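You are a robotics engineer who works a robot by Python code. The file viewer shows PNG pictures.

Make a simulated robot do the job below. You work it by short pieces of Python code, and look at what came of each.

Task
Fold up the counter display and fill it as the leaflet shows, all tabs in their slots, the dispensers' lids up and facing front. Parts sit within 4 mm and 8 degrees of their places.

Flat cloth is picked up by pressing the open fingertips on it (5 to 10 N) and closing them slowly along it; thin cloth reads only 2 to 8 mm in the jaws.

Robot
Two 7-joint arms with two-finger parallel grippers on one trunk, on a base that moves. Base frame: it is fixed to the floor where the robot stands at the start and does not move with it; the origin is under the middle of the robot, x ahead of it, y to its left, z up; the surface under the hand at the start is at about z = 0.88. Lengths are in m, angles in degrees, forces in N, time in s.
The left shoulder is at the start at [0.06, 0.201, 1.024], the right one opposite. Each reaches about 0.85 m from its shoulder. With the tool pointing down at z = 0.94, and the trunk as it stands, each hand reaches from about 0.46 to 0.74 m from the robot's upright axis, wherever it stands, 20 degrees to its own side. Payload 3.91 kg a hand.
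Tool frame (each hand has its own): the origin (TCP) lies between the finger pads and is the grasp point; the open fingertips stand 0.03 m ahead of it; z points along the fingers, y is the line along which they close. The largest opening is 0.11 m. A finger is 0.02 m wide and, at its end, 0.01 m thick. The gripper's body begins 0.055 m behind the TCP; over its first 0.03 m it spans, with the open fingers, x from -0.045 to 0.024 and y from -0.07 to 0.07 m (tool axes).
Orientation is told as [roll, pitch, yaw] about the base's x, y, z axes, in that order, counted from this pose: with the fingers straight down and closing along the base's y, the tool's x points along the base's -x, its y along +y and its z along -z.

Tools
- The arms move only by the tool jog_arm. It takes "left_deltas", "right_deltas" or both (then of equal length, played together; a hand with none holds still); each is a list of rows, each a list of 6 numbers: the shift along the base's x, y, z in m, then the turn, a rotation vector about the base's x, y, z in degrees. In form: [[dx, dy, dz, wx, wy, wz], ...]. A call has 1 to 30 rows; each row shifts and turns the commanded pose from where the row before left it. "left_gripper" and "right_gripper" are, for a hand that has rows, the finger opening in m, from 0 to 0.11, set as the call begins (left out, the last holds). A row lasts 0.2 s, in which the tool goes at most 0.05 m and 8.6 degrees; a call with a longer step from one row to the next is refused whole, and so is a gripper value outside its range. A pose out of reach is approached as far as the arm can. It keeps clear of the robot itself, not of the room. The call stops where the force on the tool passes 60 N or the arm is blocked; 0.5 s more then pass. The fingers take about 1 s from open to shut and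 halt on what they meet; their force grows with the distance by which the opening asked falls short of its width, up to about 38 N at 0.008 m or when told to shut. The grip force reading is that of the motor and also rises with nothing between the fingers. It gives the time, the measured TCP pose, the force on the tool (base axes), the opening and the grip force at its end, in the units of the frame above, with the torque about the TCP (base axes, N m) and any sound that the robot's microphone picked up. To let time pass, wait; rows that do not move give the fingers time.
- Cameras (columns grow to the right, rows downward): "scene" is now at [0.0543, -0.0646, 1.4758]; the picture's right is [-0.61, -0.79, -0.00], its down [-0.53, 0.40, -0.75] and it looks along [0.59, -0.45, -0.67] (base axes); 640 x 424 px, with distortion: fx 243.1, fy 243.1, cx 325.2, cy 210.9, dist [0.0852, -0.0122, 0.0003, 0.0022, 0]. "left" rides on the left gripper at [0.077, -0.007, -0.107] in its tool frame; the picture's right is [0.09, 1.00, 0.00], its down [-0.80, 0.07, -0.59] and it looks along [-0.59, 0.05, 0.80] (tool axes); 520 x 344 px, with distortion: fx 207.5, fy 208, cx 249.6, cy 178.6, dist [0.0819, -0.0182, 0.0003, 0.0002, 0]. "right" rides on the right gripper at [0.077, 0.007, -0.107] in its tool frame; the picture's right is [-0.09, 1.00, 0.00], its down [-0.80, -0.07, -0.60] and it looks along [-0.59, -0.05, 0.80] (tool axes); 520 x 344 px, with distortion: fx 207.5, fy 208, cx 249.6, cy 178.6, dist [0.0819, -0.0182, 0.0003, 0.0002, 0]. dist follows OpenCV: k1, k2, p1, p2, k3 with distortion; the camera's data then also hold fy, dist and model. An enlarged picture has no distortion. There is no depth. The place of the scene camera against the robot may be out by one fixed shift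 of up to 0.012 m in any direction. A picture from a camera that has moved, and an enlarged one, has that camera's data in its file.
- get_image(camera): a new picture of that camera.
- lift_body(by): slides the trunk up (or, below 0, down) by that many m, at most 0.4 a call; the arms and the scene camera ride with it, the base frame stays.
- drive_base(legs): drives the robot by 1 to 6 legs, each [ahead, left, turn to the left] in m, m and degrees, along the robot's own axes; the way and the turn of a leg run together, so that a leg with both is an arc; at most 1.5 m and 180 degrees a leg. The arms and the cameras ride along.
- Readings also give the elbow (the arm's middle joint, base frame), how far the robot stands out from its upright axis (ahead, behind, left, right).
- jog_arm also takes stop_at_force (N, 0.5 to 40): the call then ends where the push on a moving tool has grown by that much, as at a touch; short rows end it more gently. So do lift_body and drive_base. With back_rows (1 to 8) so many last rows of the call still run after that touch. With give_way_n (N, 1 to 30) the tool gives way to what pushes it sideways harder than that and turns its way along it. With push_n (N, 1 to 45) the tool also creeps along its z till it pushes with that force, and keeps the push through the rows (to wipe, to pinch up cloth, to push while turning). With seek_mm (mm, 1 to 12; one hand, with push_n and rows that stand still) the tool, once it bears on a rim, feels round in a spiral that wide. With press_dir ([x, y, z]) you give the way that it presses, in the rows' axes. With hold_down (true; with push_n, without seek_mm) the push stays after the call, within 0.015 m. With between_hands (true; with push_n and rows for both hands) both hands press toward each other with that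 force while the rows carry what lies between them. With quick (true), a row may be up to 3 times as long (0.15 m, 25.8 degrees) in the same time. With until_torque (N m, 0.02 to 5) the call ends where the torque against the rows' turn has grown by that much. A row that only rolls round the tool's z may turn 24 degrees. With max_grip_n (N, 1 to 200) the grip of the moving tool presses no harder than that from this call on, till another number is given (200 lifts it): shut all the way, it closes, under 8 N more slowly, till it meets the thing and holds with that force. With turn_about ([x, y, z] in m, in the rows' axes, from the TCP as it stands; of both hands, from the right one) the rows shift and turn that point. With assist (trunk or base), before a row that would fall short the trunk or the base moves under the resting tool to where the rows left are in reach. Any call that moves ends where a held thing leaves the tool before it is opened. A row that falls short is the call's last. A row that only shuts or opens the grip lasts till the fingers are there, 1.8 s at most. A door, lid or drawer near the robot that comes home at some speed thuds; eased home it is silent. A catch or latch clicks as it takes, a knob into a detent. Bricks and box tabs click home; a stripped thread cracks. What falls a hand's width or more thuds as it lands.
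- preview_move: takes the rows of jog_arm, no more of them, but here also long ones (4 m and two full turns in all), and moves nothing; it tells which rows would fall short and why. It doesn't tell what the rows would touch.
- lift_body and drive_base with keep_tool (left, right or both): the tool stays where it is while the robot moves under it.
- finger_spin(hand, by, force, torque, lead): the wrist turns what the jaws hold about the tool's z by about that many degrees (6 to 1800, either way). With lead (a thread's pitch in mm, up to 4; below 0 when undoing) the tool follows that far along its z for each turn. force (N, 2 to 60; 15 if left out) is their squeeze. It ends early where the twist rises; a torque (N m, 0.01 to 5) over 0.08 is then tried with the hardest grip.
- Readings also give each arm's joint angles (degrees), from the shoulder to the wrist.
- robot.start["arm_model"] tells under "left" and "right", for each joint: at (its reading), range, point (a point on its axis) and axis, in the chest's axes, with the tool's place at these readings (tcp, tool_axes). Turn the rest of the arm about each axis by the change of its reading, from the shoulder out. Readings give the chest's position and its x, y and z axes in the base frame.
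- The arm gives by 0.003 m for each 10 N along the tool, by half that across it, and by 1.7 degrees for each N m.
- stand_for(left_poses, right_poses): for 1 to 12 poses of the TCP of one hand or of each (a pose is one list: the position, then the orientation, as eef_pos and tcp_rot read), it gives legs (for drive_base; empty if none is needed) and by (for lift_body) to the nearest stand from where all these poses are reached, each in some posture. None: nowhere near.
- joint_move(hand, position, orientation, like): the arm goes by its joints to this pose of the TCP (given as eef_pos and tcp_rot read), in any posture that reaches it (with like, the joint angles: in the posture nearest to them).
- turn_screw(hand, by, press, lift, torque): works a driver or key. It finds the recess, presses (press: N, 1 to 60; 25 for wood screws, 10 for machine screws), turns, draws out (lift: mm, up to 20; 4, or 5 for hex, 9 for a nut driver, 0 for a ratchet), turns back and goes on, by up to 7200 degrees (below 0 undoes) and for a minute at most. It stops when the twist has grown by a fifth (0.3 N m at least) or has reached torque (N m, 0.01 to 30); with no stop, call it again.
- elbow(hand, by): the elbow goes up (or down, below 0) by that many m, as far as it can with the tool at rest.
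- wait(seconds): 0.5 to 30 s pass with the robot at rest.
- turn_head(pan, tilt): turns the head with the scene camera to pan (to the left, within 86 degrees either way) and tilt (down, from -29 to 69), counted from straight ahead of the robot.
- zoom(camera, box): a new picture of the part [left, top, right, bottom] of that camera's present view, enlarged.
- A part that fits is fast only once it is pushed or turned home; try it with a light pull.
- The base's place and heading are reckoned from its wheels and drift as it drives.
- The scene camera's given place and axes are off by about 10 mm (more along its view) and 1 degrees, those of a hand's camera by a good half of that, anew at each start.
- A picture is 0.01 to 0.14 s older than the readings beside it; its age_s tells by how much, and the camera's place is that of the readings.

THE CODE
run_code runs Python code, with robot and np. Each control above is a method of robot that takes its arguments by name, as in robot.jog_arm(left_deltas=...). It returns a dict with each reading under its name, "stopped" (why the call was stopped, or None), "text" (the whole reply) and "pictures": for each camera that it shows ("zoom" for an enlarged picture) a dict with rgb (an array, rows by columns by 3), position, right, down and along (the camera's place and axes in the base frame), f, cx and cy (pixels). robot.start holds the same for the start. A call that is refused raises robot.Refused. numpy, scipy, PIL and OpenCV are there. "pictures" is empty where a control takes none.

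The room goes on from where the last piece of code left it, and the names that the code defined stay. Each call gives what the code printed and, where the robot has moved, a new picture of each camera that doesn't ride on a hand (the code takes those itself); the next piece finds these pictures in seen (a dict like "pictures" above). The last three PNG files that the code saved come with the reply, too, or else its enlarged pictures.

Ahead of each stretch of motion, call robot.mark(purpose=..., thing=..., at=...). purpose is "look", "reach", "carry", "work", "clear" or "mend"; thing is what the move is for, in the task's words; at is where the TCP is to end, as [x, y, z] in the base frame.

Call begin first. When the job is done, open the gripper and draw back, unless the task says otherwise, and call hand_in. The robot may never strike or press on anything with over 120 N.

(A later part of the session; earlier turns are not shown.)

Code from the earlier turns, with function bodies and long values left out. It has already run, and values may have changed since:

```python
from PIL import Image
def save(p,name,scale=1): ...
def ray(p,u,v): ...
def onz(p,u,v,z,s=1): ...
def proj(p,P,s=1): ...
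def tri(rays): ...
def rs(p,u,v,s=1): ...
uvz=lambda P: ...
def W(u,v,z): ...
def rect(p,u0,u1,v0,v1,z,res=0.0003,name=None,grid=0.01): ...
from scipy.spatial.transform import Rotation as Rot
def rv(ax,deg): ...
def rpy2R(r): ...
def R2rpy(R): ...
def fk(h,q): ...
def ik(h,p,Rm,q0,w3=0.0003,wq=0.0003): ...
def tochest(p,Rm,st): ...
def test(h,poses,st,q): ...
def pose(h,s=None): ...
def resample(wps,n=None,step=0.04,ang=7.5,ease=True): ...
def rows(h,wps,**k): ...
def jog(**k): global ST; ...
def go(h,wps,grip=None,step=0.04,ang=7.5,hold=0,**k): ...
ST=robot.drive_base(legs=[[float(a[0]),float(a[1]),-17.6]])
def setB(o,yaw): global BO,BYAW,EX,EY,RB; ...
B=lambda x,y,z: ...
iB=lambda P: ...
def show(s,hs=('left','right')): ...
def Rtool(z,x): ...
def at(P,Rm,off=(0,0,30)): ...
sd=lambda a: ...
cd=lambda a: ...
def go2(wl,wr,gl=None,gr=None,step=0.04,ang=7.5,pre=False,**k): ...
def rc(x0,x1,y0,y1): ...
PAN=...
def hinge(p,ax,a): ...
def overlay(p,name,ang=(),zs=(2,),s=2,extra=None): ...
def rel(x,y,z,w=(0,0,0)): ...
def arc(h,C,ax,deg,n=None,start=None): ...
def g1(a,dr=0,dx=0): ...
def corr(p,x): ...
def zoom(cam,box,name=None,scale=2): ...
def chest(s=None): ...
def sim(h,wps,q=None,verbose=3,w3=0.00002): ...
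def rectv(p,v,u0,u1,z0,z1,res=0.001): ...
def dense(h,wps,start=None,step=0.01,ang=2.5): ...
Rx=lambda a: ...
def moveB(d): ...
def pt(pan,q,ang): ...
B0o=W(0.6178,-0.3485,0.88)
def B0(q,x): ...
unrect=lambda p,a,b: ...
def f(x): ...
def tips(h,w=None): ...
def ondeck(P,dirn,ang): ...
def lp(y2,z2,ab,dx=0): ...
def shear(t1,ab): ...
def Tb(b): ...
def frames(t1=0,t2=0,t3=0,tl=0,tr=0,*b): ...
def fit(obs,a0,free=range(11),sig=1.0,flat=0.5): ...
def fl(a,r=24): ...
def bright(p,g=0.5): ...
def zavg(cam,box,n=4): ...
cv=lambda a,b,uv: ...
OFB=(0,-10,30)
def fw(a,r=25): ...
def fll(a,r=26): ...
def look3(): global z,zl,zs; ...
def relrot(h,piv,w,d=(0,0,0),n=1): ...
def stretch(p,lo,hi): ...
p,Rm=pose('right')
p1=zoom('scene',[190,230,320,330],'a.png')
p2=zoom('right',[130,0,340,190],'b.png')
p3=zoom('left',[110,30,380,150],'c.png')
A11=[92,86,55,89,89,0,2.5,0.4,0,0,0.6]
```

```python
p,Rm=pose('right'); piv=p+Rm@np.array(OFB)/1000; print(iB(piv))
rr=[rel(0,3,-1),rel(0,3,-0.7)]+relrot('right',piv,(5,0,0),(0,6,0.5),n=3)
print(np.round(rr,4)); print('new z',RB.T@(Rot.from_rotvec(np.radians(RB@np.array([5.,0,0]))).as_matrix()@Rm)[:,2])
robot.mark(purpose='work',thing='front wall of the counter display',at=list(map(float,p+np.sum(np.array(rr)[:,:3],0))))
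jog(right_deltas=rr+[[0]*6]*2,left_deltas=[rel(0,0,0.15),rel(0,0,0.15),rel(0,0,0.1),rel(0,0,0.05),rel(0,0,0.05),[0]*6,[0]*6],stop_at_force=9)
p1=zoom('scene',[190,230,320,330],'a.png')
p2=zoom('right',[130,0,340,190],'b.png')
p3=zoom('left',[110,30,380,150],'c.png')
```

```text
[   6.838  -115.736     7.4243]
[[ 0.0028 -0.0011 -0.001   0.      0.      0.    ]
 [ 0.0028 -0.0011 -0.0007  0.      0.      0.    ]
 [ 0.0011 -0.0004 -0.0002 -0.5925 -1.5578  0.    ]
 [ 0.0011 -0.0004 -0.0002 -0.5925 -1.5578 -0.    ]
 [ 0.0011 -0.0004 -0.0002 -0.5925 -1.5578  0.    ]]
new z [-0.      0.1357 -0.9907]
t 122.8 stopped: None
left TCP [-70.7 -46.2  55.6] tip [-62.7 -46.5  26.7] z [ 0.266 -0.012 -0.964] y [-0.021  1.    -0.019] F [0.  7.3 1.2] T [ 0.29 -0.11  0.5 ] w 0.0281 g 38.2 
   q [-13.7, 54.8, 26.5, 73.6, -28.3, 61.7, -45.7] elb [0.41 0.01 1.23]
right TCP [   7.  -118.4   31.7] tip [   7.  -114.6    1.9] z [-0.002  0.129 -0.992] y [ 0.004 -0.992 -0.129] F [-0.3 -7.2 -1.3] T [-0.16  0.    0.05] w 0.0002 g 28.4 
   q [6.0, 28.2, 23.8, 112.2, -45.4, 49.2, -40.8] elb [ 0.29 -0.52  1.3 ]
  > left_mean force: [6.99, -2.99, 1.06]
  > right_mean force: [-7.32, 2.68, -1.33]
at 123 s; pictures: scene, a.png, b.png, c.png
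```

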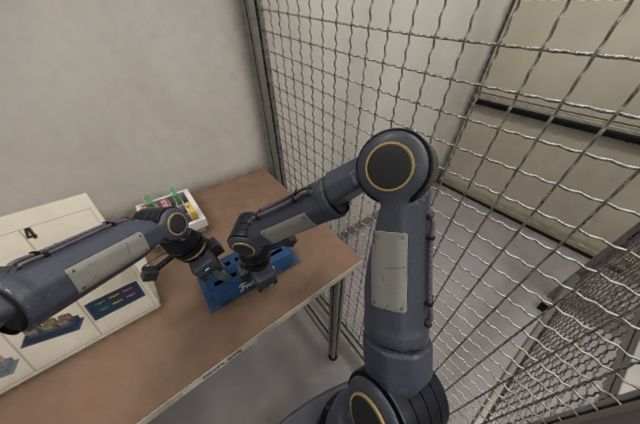

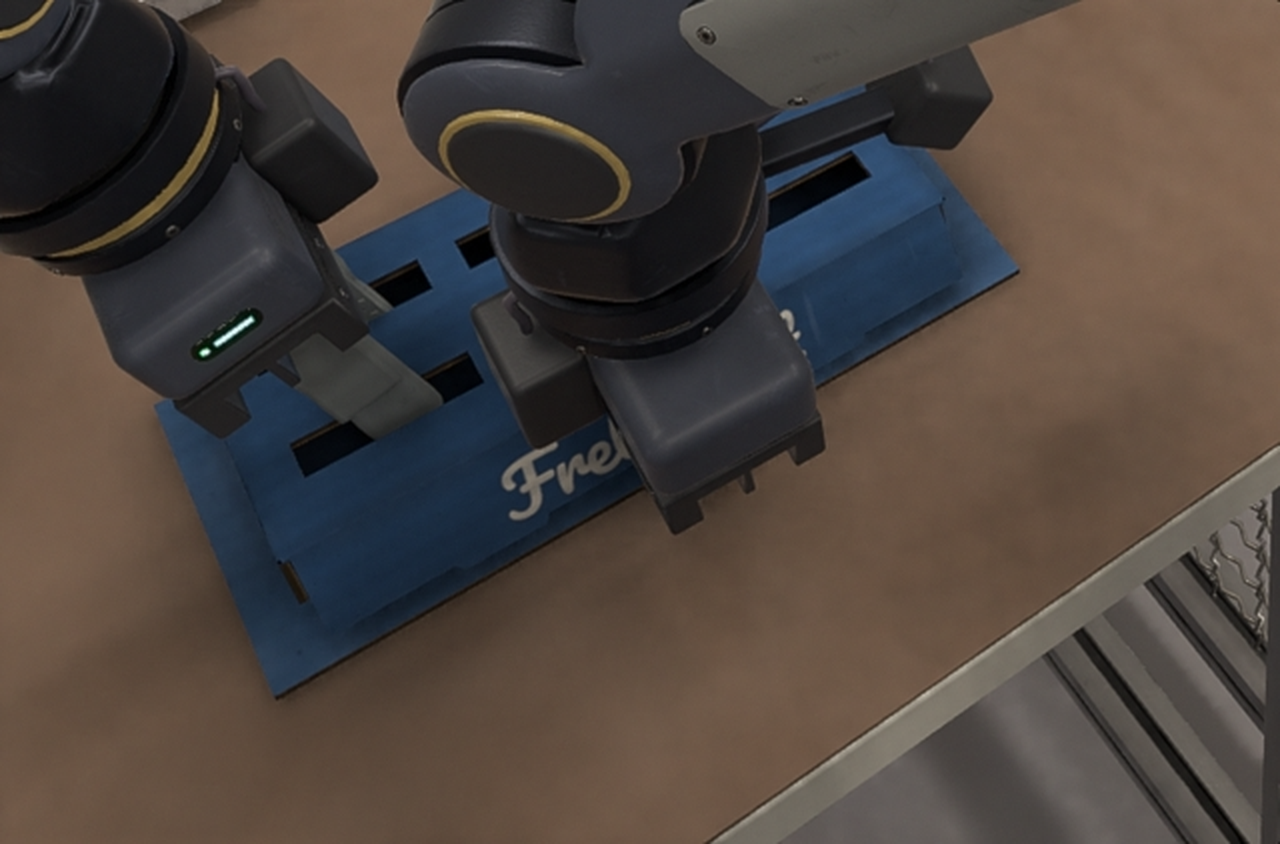

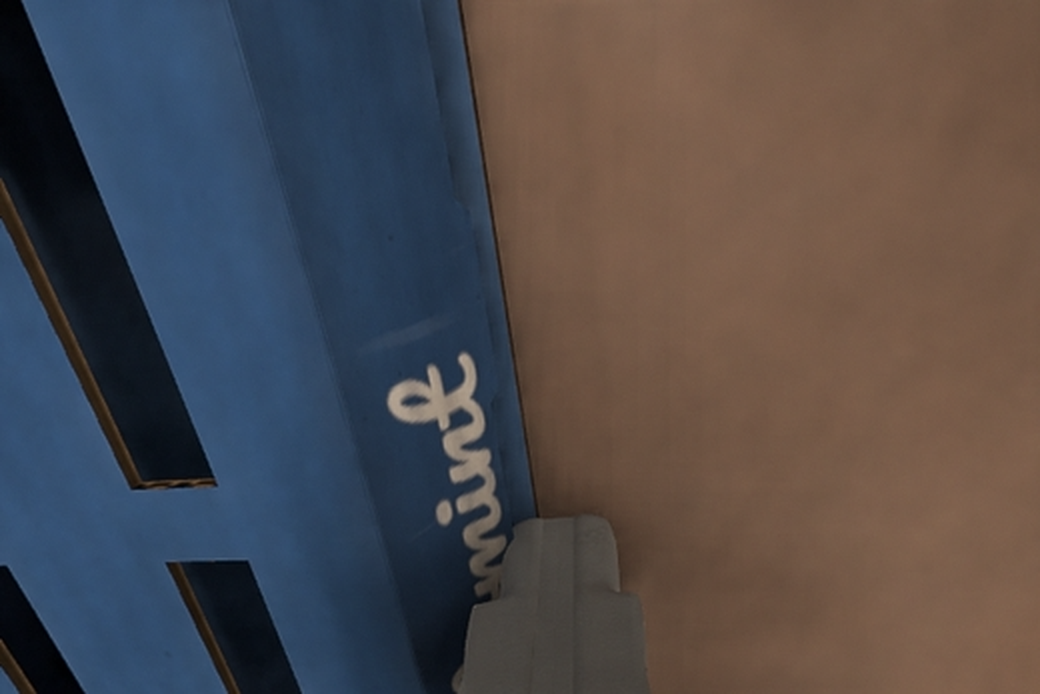

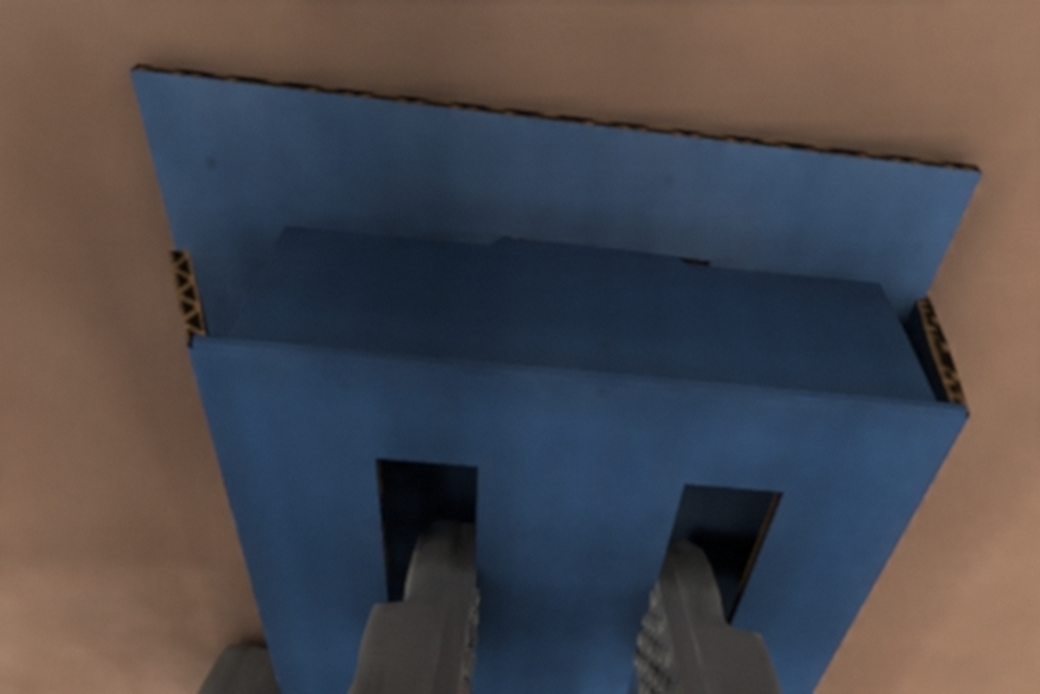

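```python
obs=[(p3,'base',(-128,-119,2),(132,71)),(p3,'base',(-128,0,2),(981,172)),(p3,'front',(-108,163,0),(170,250)),(p3,'deck',(-95.7,111.2,0),(376,459)),(p3,'deck',(-95.7,96.8,0),(478,467)),(p3,'deck',(-95.7,67.2,0),(685,485)),(p3,'deck',(-95.7,52.8,0),(783,492)),(p3,'left',(-141,127.6,0),(286,227)),(p3,'left',(-141,36.4,0),(879,283)),
(p1,'base',(-128,-119,2),(275,695)),(p1,'base',(128,-119,2),(1019,270)),(p1,'base',(-128,0,2),(155,404)),(p1,'deck',(-95.7,111.2,0),(303,477)),(p1,'deck',(-95.7,96.8,0),(289,444)),(p1,'deck',(95.7,111.2,0),(870,177)),(p1,'deck',(95.7,96.8,0),(853,151)),
(p2,'deck',(40.3,96.8,0),(131,490)),(p2,'deck',(40.3,111.2,0),(218,487)),(p2,'deck',(27.7,96.8,0),(166,562)),(p2,'deck',(27.7,111.2,0),(248,560)),(p2,'front',(70,163,0),(456,201)),(p2,'front',(67.7,165.8,0),(469,211))]
A12=fit(obs,[92,86,75,89,89,0,4,0.4,0,0,1],free=[0,1,2,3,5,6,7,8,9,10])
q=zavg('left',[220,70,310,130]); stretch(q,0,120) if False else None
def sv(q,name,lo=0,hi=140):
    a=np.clip((q['rgb'].astype(float)-lo)/(hi-lo),0,1)*255; Image.fromarray(a.astype(np.uint8)).resize((a.shape[1]*2,a.shape[0]*2),Image.LANCZOS).save(name)
sv(q,'a.png'); q2=zavg('right',[170,0,300,110]); sv(q2,'b.png'); q3=zavg('scene',[205,275,270,320]); sv(q3,'c.png')
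```

```text
angles [93.4 83.6 68.  89.  89. ] base [-1.18  6.34  1.62  0.85 -0.19  1.17] offs [ 1.3  0.7 -1.6 -1.4 -1.9  4.4  0.1  1.2  0.6] 
res mm [-0.2 -0.1  0.3  0.2 -0.1  0.3 -0.   0.1  0.   0.  -0.2 -0.3 -0.2 -0.3 -0.   0.2  0.3 -0.  -0.4 -0.  -0.4  0.2  0.9  0.2  0.5 -0.1  0.2 -0.3  0.1  0.1 -0.9
  0.1  0.1 -0.1 -0.1 -0.1  0.2  0.   0.1  0.2 -0.2 -0.4  0.1  0.2]
at 123 s; pictures: a.png, b.png, c.png
```

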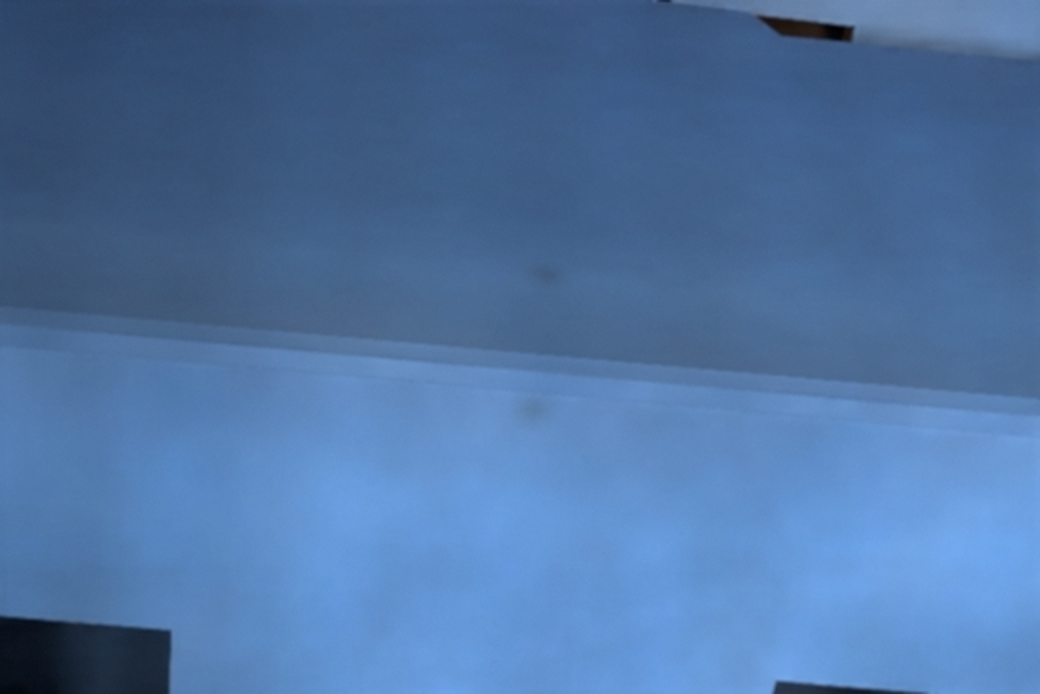

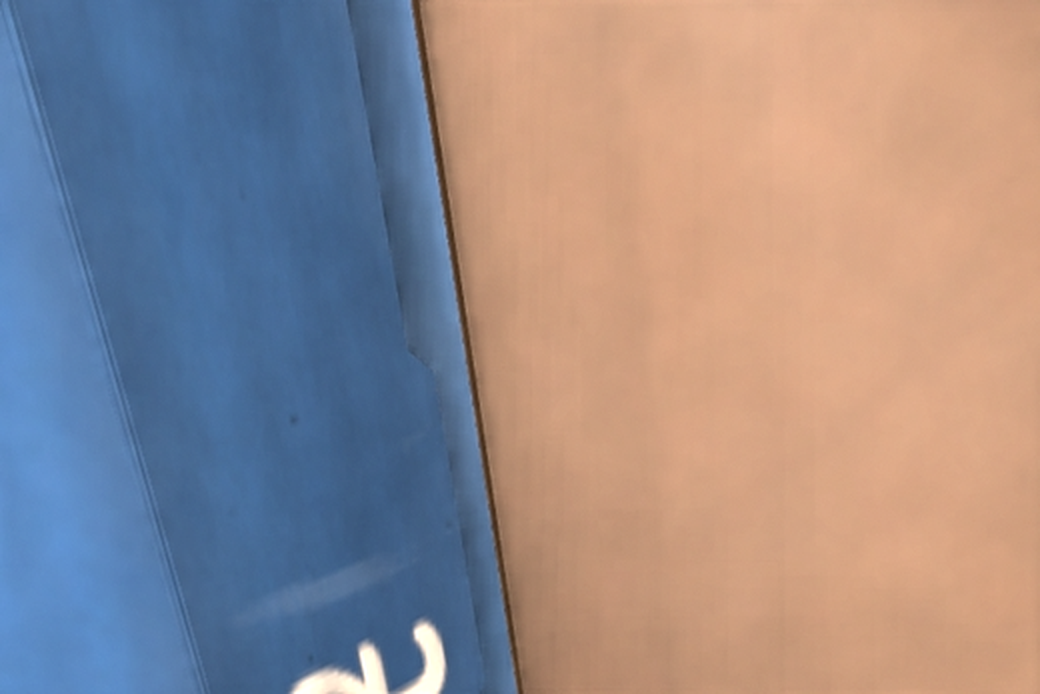

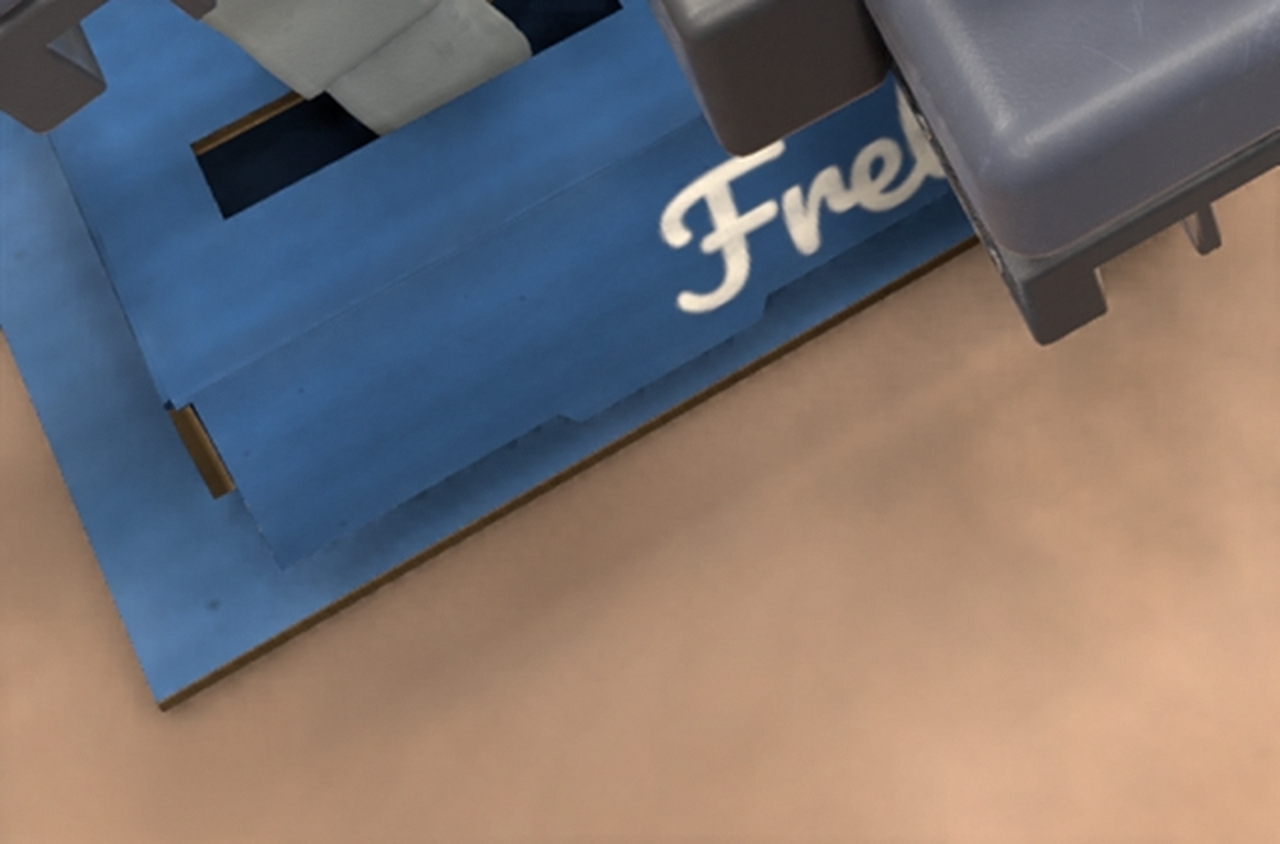

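```python
p,Rm=pose('right')
robot.mark(purpose='work',thing='front wall of the counter display',at=list(map(float,p+RB@np.array([0,6,1.5])/1000)))
jog(right_deltas=[rel(0,1,0),rel(0,1.5,0.5),rel(0,1.75,0.5),rel(0,1.75,0.5)]+[[0]*6]*2,left_deltas=[rel(0,0,-0.8),rel(0,0,-0.6),rel(0,0,-0.5),rel(0,0,-0.4)]+[[0]*6]*2,stop_at_force=8)
def trio():
    global p1,p2,p3
    p1=zoom('scene',[190,230,320,330]); p2=zoom('right',[130,0,340,190]); p3=zoom('left',[110,30,380,150])
    sv(p1,'a.png',0,170); sv(p2,'b.png',0,170); sv(p3,'c.png',0,170)
trio()
```

```text
t 124.2 stopped: None
left TCP [-70.2 -44.2  54.5] tip [-62.2 -44.6  25.6] z [ 0.268 -0.015 -0.963] y [-0.029  0.999 -0.024] F [-1.5 10.2  6.5] T [ 0.04 -0.1   0.72] w 0.0281 g 38.2 
   q [-13.6, 55.0, 26.4, 73.3, -28.1, 61.8, -45.5] elb [0.41 0.01 1.23]
right TCP [   6.3 -114.8   32. ] tip [   6.2 -111.1    2.2] z [-0.002  0.124 -0.992] y [ 0.005 -0.992 -0.124] F [ -0.3 -11.7  -4.4] T [-0.29 -0.09  0.09] w 0.0002 g 27.8 
   q [6.1, 28.9, 23.8, 111.0, -45.0, 49.9, -41.7] elb [ 0.29 -0.52  1.3 ]
  > left_mean force: [9.01, -3.0, 6.5]
  > right_mean force: [-9.72, 3.19, -3.85]
at 124 s; pictures: scene, a.png, b.png, c.png
```

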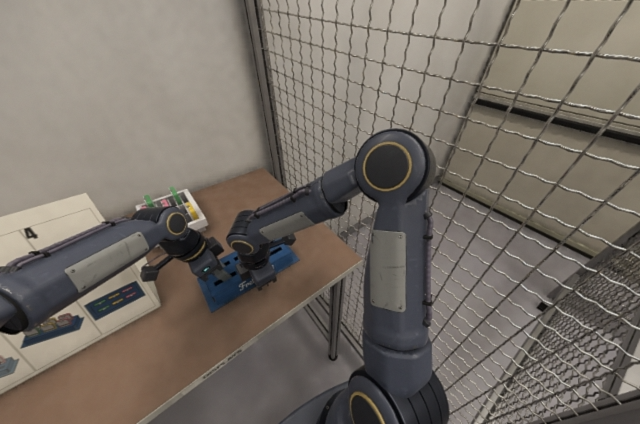

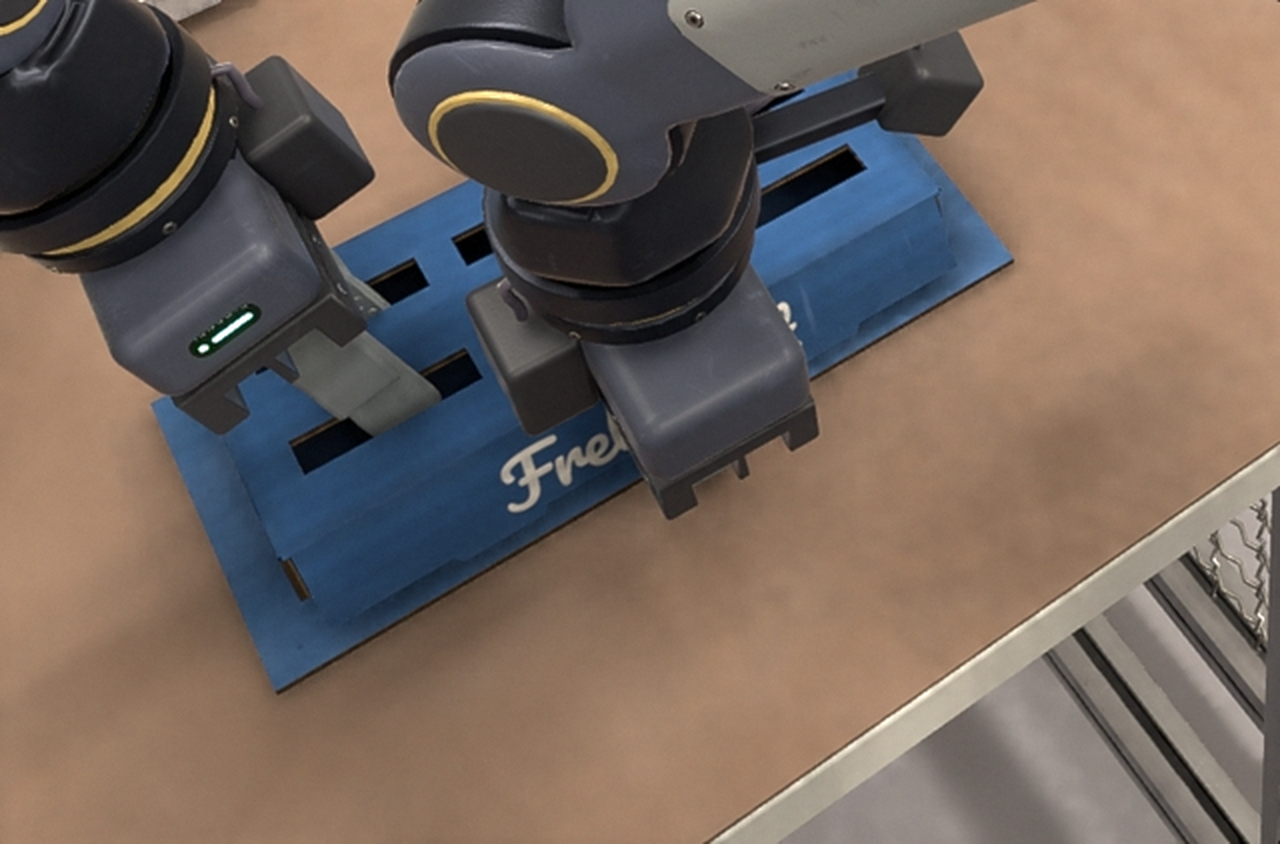

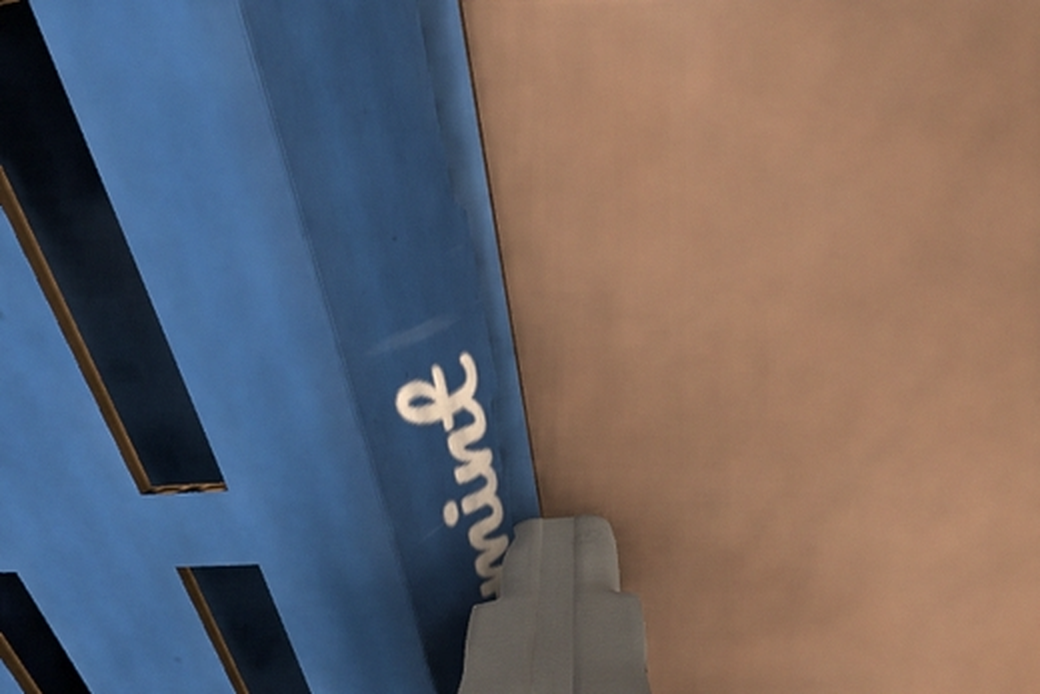

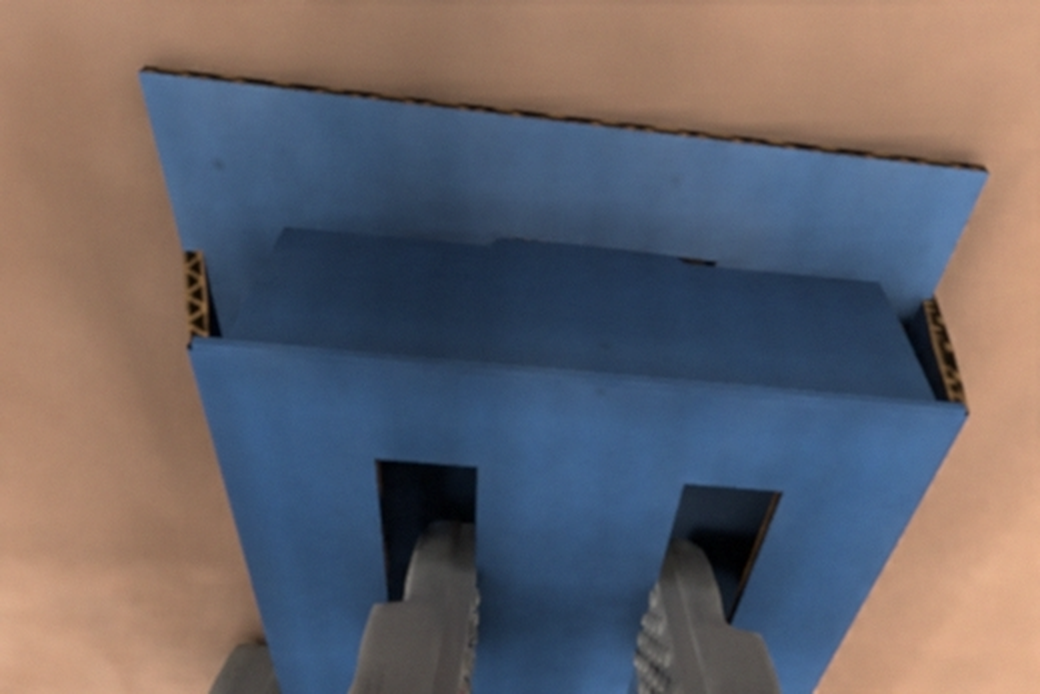

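```python
from scipy.ndimage import map_coordinates, gaussian_filter
def edgeline(img,a,b,hw=14,n=25):
    a=np.array(a,float)/2; b=np.array(b,float)/2; d=(b-a)/np.linalg.norm(b-a); nr=np.array([d[1],-d[0]]); P=[]
    ts=np.arange(-hw,hw,0.1)
    for s in np.linspace(0,1,n):
        c=a+(b-a)*s; xy=c+ts[:,None]*nr; v=map_coordinates(img,[xy[:,1]-0.25,xy[:,0]-0.25],order=1); g=np.abs(np.gradient(gaussian_filter(v,6))); P.append(xy[np.argmax(g)])
    P=np.array(P)*2
    for _ in range(2):
        m=P.mean(0); _,_,Vt=np.linalg.svd(P-m); r=np.abs((P-m)@Vt[1]); P=P[r<=np.percentile(r,80)]
    m=P.mean(0); _,_,Vt=np.linalg.svd(P-m); return np.r_[Vt[1],-Vt[1]@m]
def isect(l1,l2): x=np.cross(l1,l2); return x[:2]/x[2]
def lstate(p):
    img=p['rgb'][...,2].astype(float)-0.6*p['rgb'][...,0]
    lt=edgeline(img,(170,77),(940,166),hw=8); lf=edgeline(img,(135,90),(165,215),hw=10); lb=edgeline(img,(972,190),(935,275),hw=10)
    c1=isect(lt,lf); c2=isect(lt,lb)
    s1=isect(edgeline(img,(385,460),(470,466),hw=4),edgeline(img,(478,475),(477,515),hw=4)); s2=isect(edgeline(img,(695,486),(770,491),hw=4),edgeline(img,(683,492),(674,530),hw=4))
    return c1,c2,s1,s2
def lfit(p,a0=(93,85,70,89,89,0,4,0.4,0,0,1)):
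    c1,c2,s1,s2=lstate(p); d=(s1+s2)/2-S0
    obs=[(p,'base',(-128,-119,2.4),c1),(p,'base',(-128,0,2.4),c2)]+[(p,a,b,np.array(c)+d) for a,b,c in [('deck',(-95.7,111.2,0),(376,459)),('deck',(-95.7,96.8,0),(478,467)),('deck',(-95.7,67.2,0),(685,485)),('deck',(-95.7,52.8,0),(783,492))]]
    print(np.round([c1,c2,s1,s2],1).tolist()); return obs
c=lstate(p3); S0=(c[2]+c[3])/2; print(np.round(c,1).tolist())
p,Rm=pose('right')
robot.mark(purpose='mend',thing='front wall of the counter display',at=list(map(float,p+RB@np.array([0,-24,19])/1000)))
jog(right_deltas=[rel(0,-4,0),rel(0,-5,0),rel(0,-6,1.5),rel(0,-6,3),rel(0,-5,4.5),rel(0,0,6),rel(0,2,4)]+[[0]*6]*2,left_deltas=[rel(0,0,0.3),rel(0,0,0.5),rel(0,0,0.3),rel(0,0,0)]+[[0]*6]*5)
trio(); print(np.round(lstate(p3),1).tolist())
```

```text
[[136.8, 70.3], [989.7, 171.8], [477.2, 466.8], [684.0, 483.4]]
t 126.1 stopped: None
left TCP [-69.1 -46.7  54.1] tip [-61.  -47.6  25.2] z [ 0.269 -0.029 -0.963] y [-0.014  0.999 -0.034] F [-0.8  5.3  2.8] T [-0.17 -0.18  0.33] w 0.0281 g 37.8 
   q [-13.4, 55.2, 26.8, 73.2, -27.8, 62.4, -46.3] elb [0.41 0.01 1.23]
right TCP [   6.7 -137.2   51.9] tip [   6.7 -133.2   22.2] z [-0.     0.132 -0.991] y [ 0.002 -0.991 -0.132] F [ 1.  -5.9 -4.1] T [-0.12 -0.06  0.03] w 0.0002 g 27.8 
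   q [5.8, 23.8, 25.2, 114.5, -42.6, 50.9, -41.5] elb [ 0.27 -0.52  1.31]
  > left_mean force: [5.96, -0.96, 3.1]
  > right_mean force: [-6.21, 0.47, -3.53]
[[135.4, 72.6], [990.6, 171.8], [477.3, 466.1], [683.5, 483.1]]
at 126 s; pictures: scene, a.png, b.png, c.png
```

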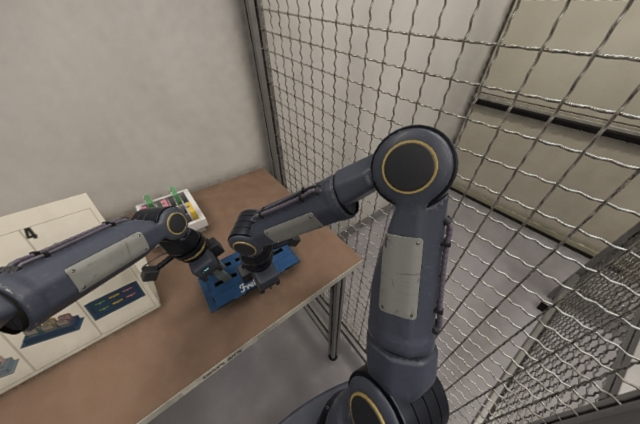

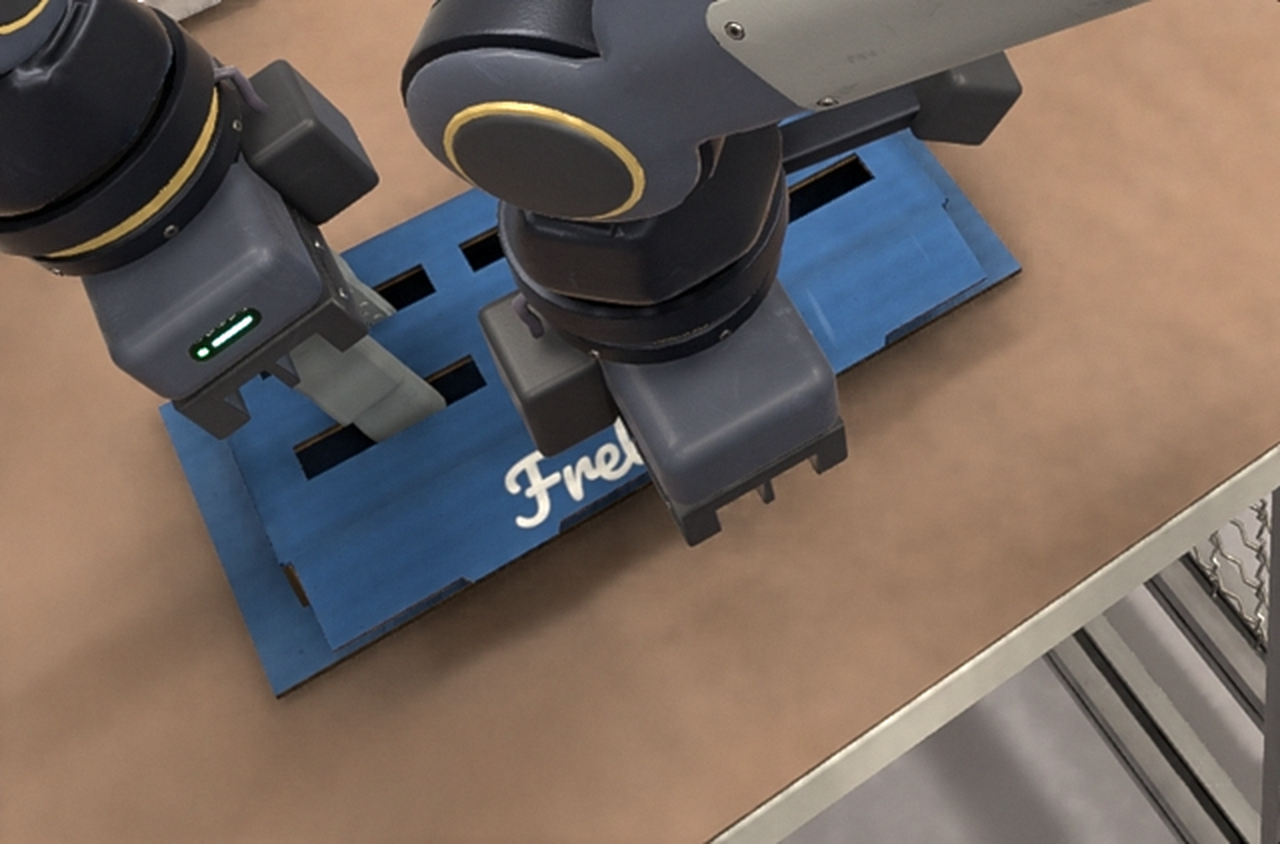

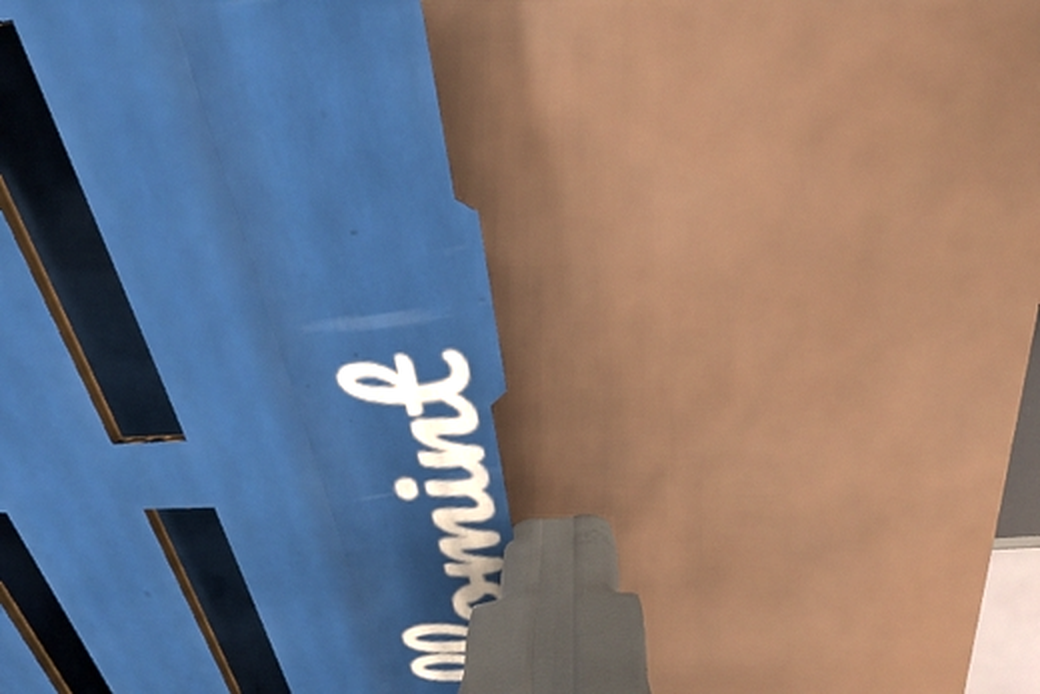

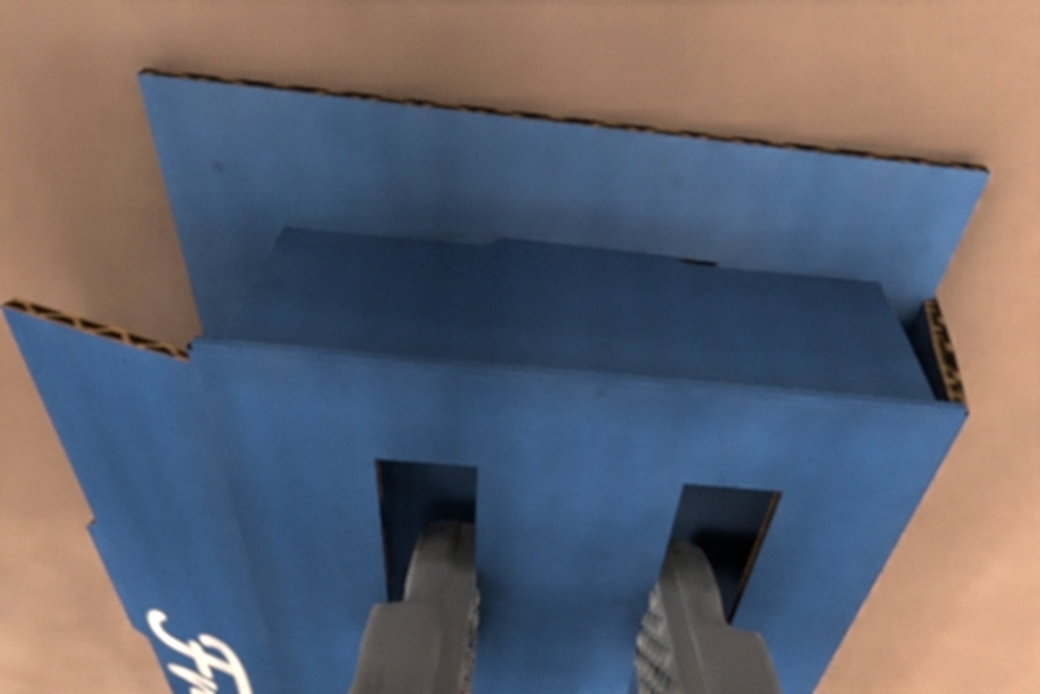

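```python
obs=lfit(p3)+[(p3,'front',(-108,163,0),(3,309)),
(p1,'base',(-128,-119,2.4),(277,695)),(p1,'base',(128,-119,2.4),(1022,269)),(p1,'base',(-128,0,2.4),(159,407)),(p1,'deck',(-95.7,111.2,0),(307,479)),(p1,'deck',(-95.7,96.8,0),(293,446)),(p1,'deck',(95.7,111.2,0),(875,178)),(p1,'deck',(95.7,96.8,0),(857,153)),
(p2,'deck',(40.3,96.8,0),(111,444)),(p2,'deck',(40.3,111.2,0),(186,441)),(p2,'deck',(27.7,96.8,0),(144,509)),(p2,'deck',(27.7,111.2,0),(216,508)),(p2,'front',(70,163,0),(455,199)),(p2,'front',(67.7,165.8,0),(478,211)),(p2,'front',(42.3,165.8,0),(507,391)),(p2,'front',(40,163,0),(491,406))]
A13=fit(obs,[95,83,25,89,89,0,4,0.4,0,0,1],free=[0,1,2,5,6,7,8,9,10],flat=0.2)
print('left only'); _=fit(lfit(p3),A13,free=[0,1,5,6,7,8,9,10],flat=0.2)
for nm,q in [('side tab front tip',(-143.8,94.7,1.2)),('side tab rear tip',(-143.8,69.3,1.2))]:
    print(nm,np.round(pt('left',q,list(A13[:5])),1))
p0=robot.start['pictures']['scene']; print(p0.keys()); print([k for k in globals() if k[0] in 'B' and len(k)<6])
```

```text
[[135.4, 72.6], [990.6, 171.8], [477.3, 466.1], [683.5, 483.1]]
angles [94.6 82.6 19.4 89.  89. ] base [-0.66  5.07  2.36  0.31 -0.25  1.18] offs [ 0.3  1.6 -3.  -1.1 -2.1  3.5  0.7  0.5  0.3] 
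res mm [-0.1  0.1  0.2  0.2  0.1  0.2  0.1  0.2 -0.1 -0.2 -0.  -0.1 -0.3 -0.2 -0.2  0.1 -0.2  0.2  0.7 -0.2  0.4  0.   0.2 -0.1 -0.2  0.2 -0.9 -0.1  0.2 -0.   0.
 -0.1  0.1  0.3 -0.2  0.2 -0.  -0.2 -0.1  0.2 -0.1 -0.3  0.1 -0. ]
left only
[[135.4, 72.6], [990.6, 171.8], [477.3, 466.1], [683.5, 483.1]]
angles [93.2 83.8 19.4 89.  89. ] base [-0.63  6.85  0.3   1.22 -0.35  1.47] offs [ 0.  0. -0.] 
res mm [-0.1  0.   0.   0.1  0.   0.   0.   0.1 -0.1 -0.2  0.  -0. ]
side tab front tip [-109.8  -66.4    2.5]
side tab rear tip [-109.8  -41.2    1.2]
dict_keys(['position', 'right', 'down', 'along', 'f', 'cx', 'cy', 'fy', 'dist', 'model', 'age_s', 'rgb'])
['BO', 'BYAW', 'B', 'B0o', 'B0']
at 126 s; pictures: none, as the robot has not moved
```

```python
print('moved so far',np.round(iB(B0o),1), B0)
def wrench(h):
    F=RB.T@np.array(ST.get(h+'_mean_force',ST[h+'_force']) if False else ST[h+'_force']); return F
print([k for k in ST if k.startswith('left')])
p,Rm=pose('right'); pl,Rl=pose('left')
piv=B(-64,-47,36)
robot.mark(purpose='mend',thing='deck of the counter display',at=list(map(float,pl+RB@np.array([0,-3,-2.5])/1000)))
jog(right_deltas=[rel(0,-3,-2),rel(0,-3,-1.5),rel(0,-2.5,0),[0]*6,[0]*6]+[[0]*6]*2,left_deltas=[[0]*6]*2+relrot('left',piv,(-0.7,0,0),(0,0,-2.5),n=3)+[[0]*6]*2)
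trio(); print(np.round(lstate(p3),1).tolist())
```

```text
moved so far [ -3.6 -11.7   0. ] <function B0 at 0x7f4f7f688540>
['left_eef_pos', 'left_tcp_rot', 'left_force', 'left_mean force', 'left_wrist_torque', 'left_gripper_width', 'left_gripper_force', 'left_joint angles', 'left_elbow', "left joints allow a turn about the tool's z of"]
t 127.6 stopped: None
left TCP [-68.4 -48.5  53.5] tip [-60.5 -49.7  24.6] z [ 0.266 -0.04  -0.963] y [-0.001  0.999 -0.042] F [-1.  -1.7  5.8] T [ 0.09 -0.14  0.03] w 0.0281 g 38.2 
   q [-13.5, 55.6, 26.9, 72.9, -27.8, 62.9, -46.9] elb [0.41 0.01 1.23]
right TCP [   6.2 -142.5   50.2] tip [   6.1 -138.3   20.5] z [-0.002  0.141 -0.99 ] y [ 0.002 -0.99  -0.141] F [-0.1 -0.1 -0.1] T [0.01 0.04 0.  ] w 0.0002 g 27.6 
   q [5.5, 23.0, 25.2, 116.2, -43.0, 49.7, -40.4] elb [ 0.26 -0.51  1.31]
  > left_mean force: [-0.7, 1.49, 6.06]
  > right_mean force: [0.22, 0.04, 0.51]
[[134.7, 73.6], [991.0, 171.7], [477.0, 466.3], [683.3, 483.2]]
at 128 s; pictures: scene, a.png, b.png, c.png
```

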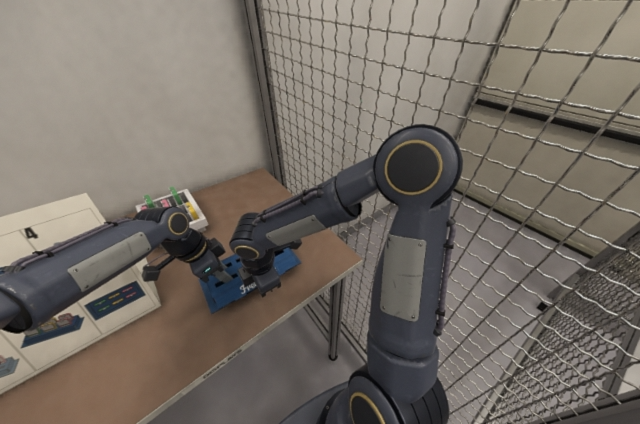

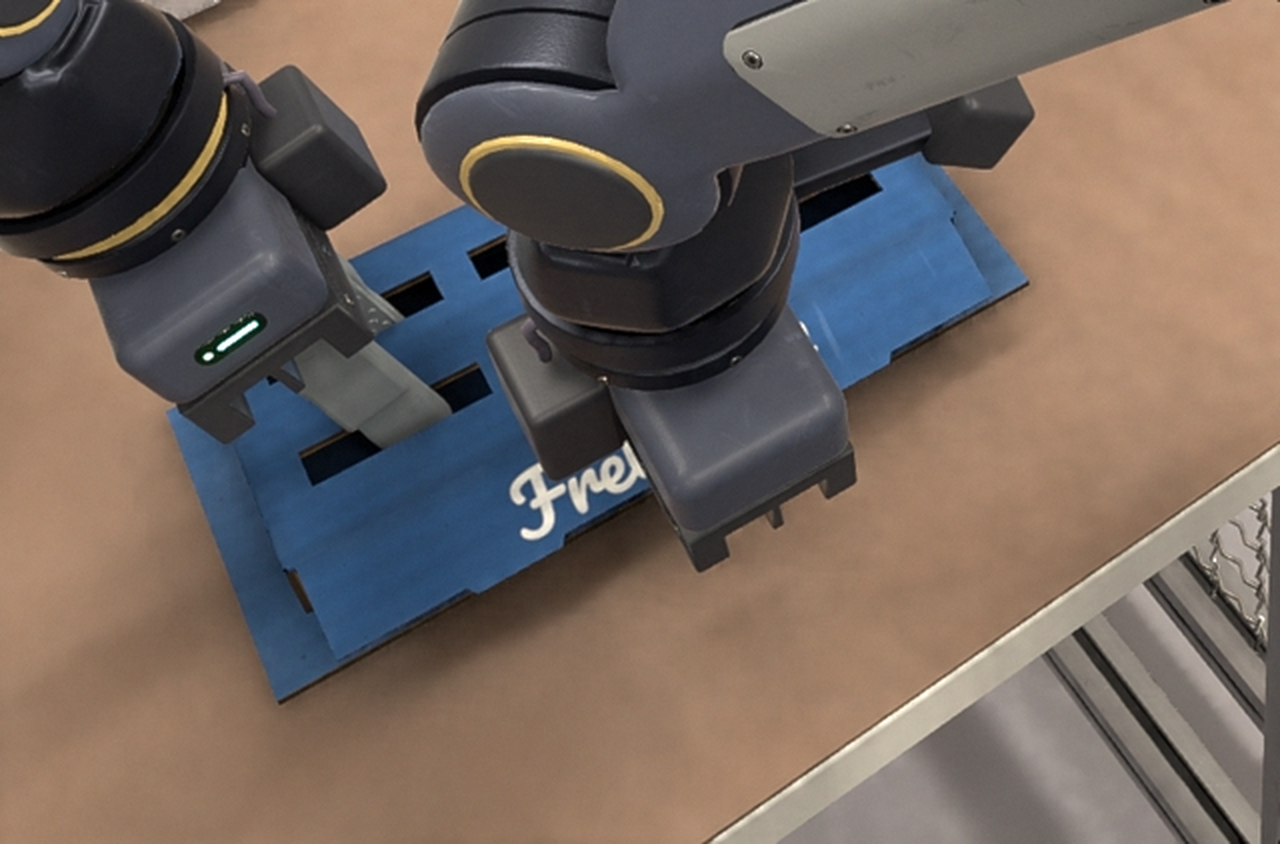

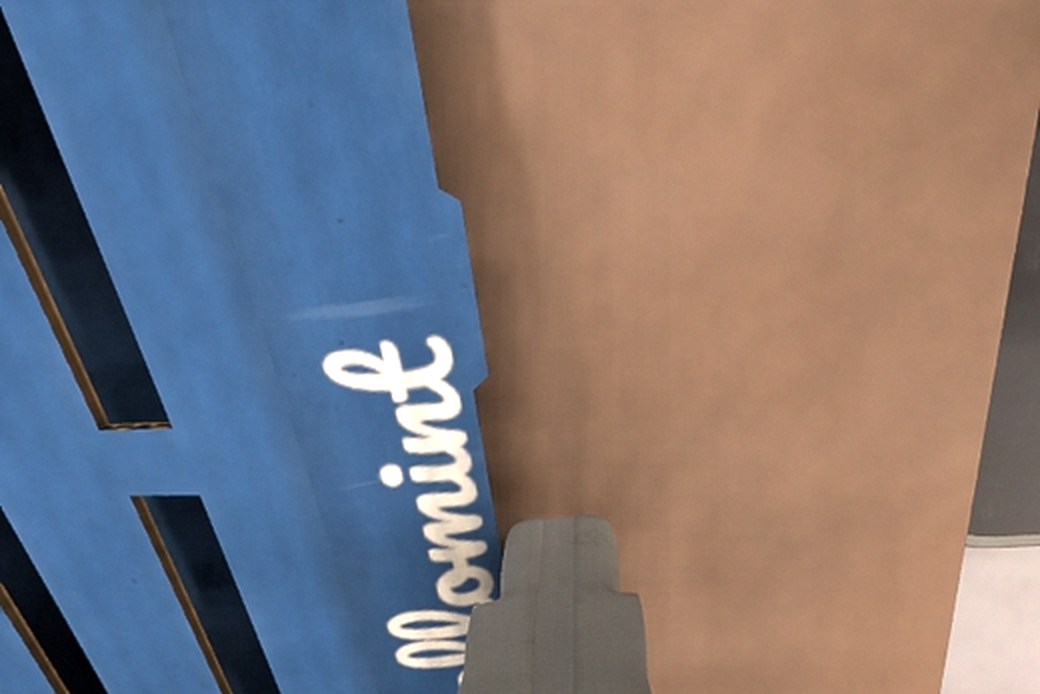

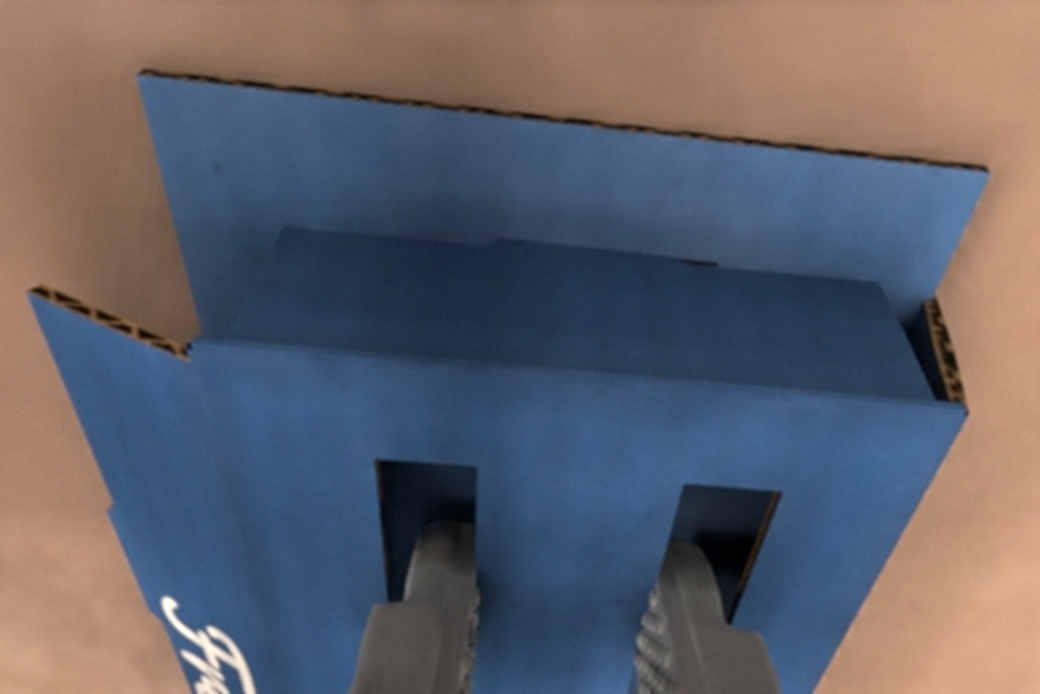

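```python
pl,Rl=pose('left'); piv=B(-64,-49,36)
robot.mark(purpose='work',thing='deck of the counter display',at=list(map(float,pl+RB@np.array([0,7,-1])/1000)))
rl=relrot('left',piv,(-0.6,0,0),(0,0,-0.8),n=2)+[rel(0,2,0),rel(0,2.5,0),rel(0,2.5,0)]+[[0]*6]*2
jog(right_deltas=[rel(0,0,4),rel(0,0,4),rel(0,3,1.5),rel(0,4,0),rel(0,4,0)]+[[0]*6]*2,left_deltas=rl)
trio(); print(np.round(lstate(p3),1).tolist())
```

```text
t 129.4 stopped: None
left TCP [-69.2 -43.1  52.3] tip [-61.3 -44.5  23.4] z [ 0.264 -0.044 -0.963] y [ 0.002  0.999 -0.045] F [-0.9 -2.2  7.8] T [ 0.16 -0.09 -0.06] w 0.0281 g 37.8 
   q [-13.6, 56.5, 26.8, 71.0, -27.8, 64.0, -47.7] elb [0.42 0.01 1.23]
right TCP [   7.5 -132.5   59.7] tip [   7.4 -128.3   30. ] z [-0.002  0.141 -0.99 ] y [ 0.002 -0.99  -0.141] F [-0.3  0.1  0.3] T [ 0.01 -0.01  0.  ] w 0.0002 g 27.4 
   q [7.3, 23.6, 27.4, 113.6, -42.7, 52.1, -41.6] elb [ 0.26 -0.52  1.31]
  > left_mean force: [-2.01, 1.49, 8.27]
  > right_mean force: [0.07, 0.05, 0.12]
[[136.0, 73.1], [991.2, 172.8], [477.4, 465.6], [683.6, 483.4]]
at 129 s; pictures: scene, a.png, b.png, c.png
```

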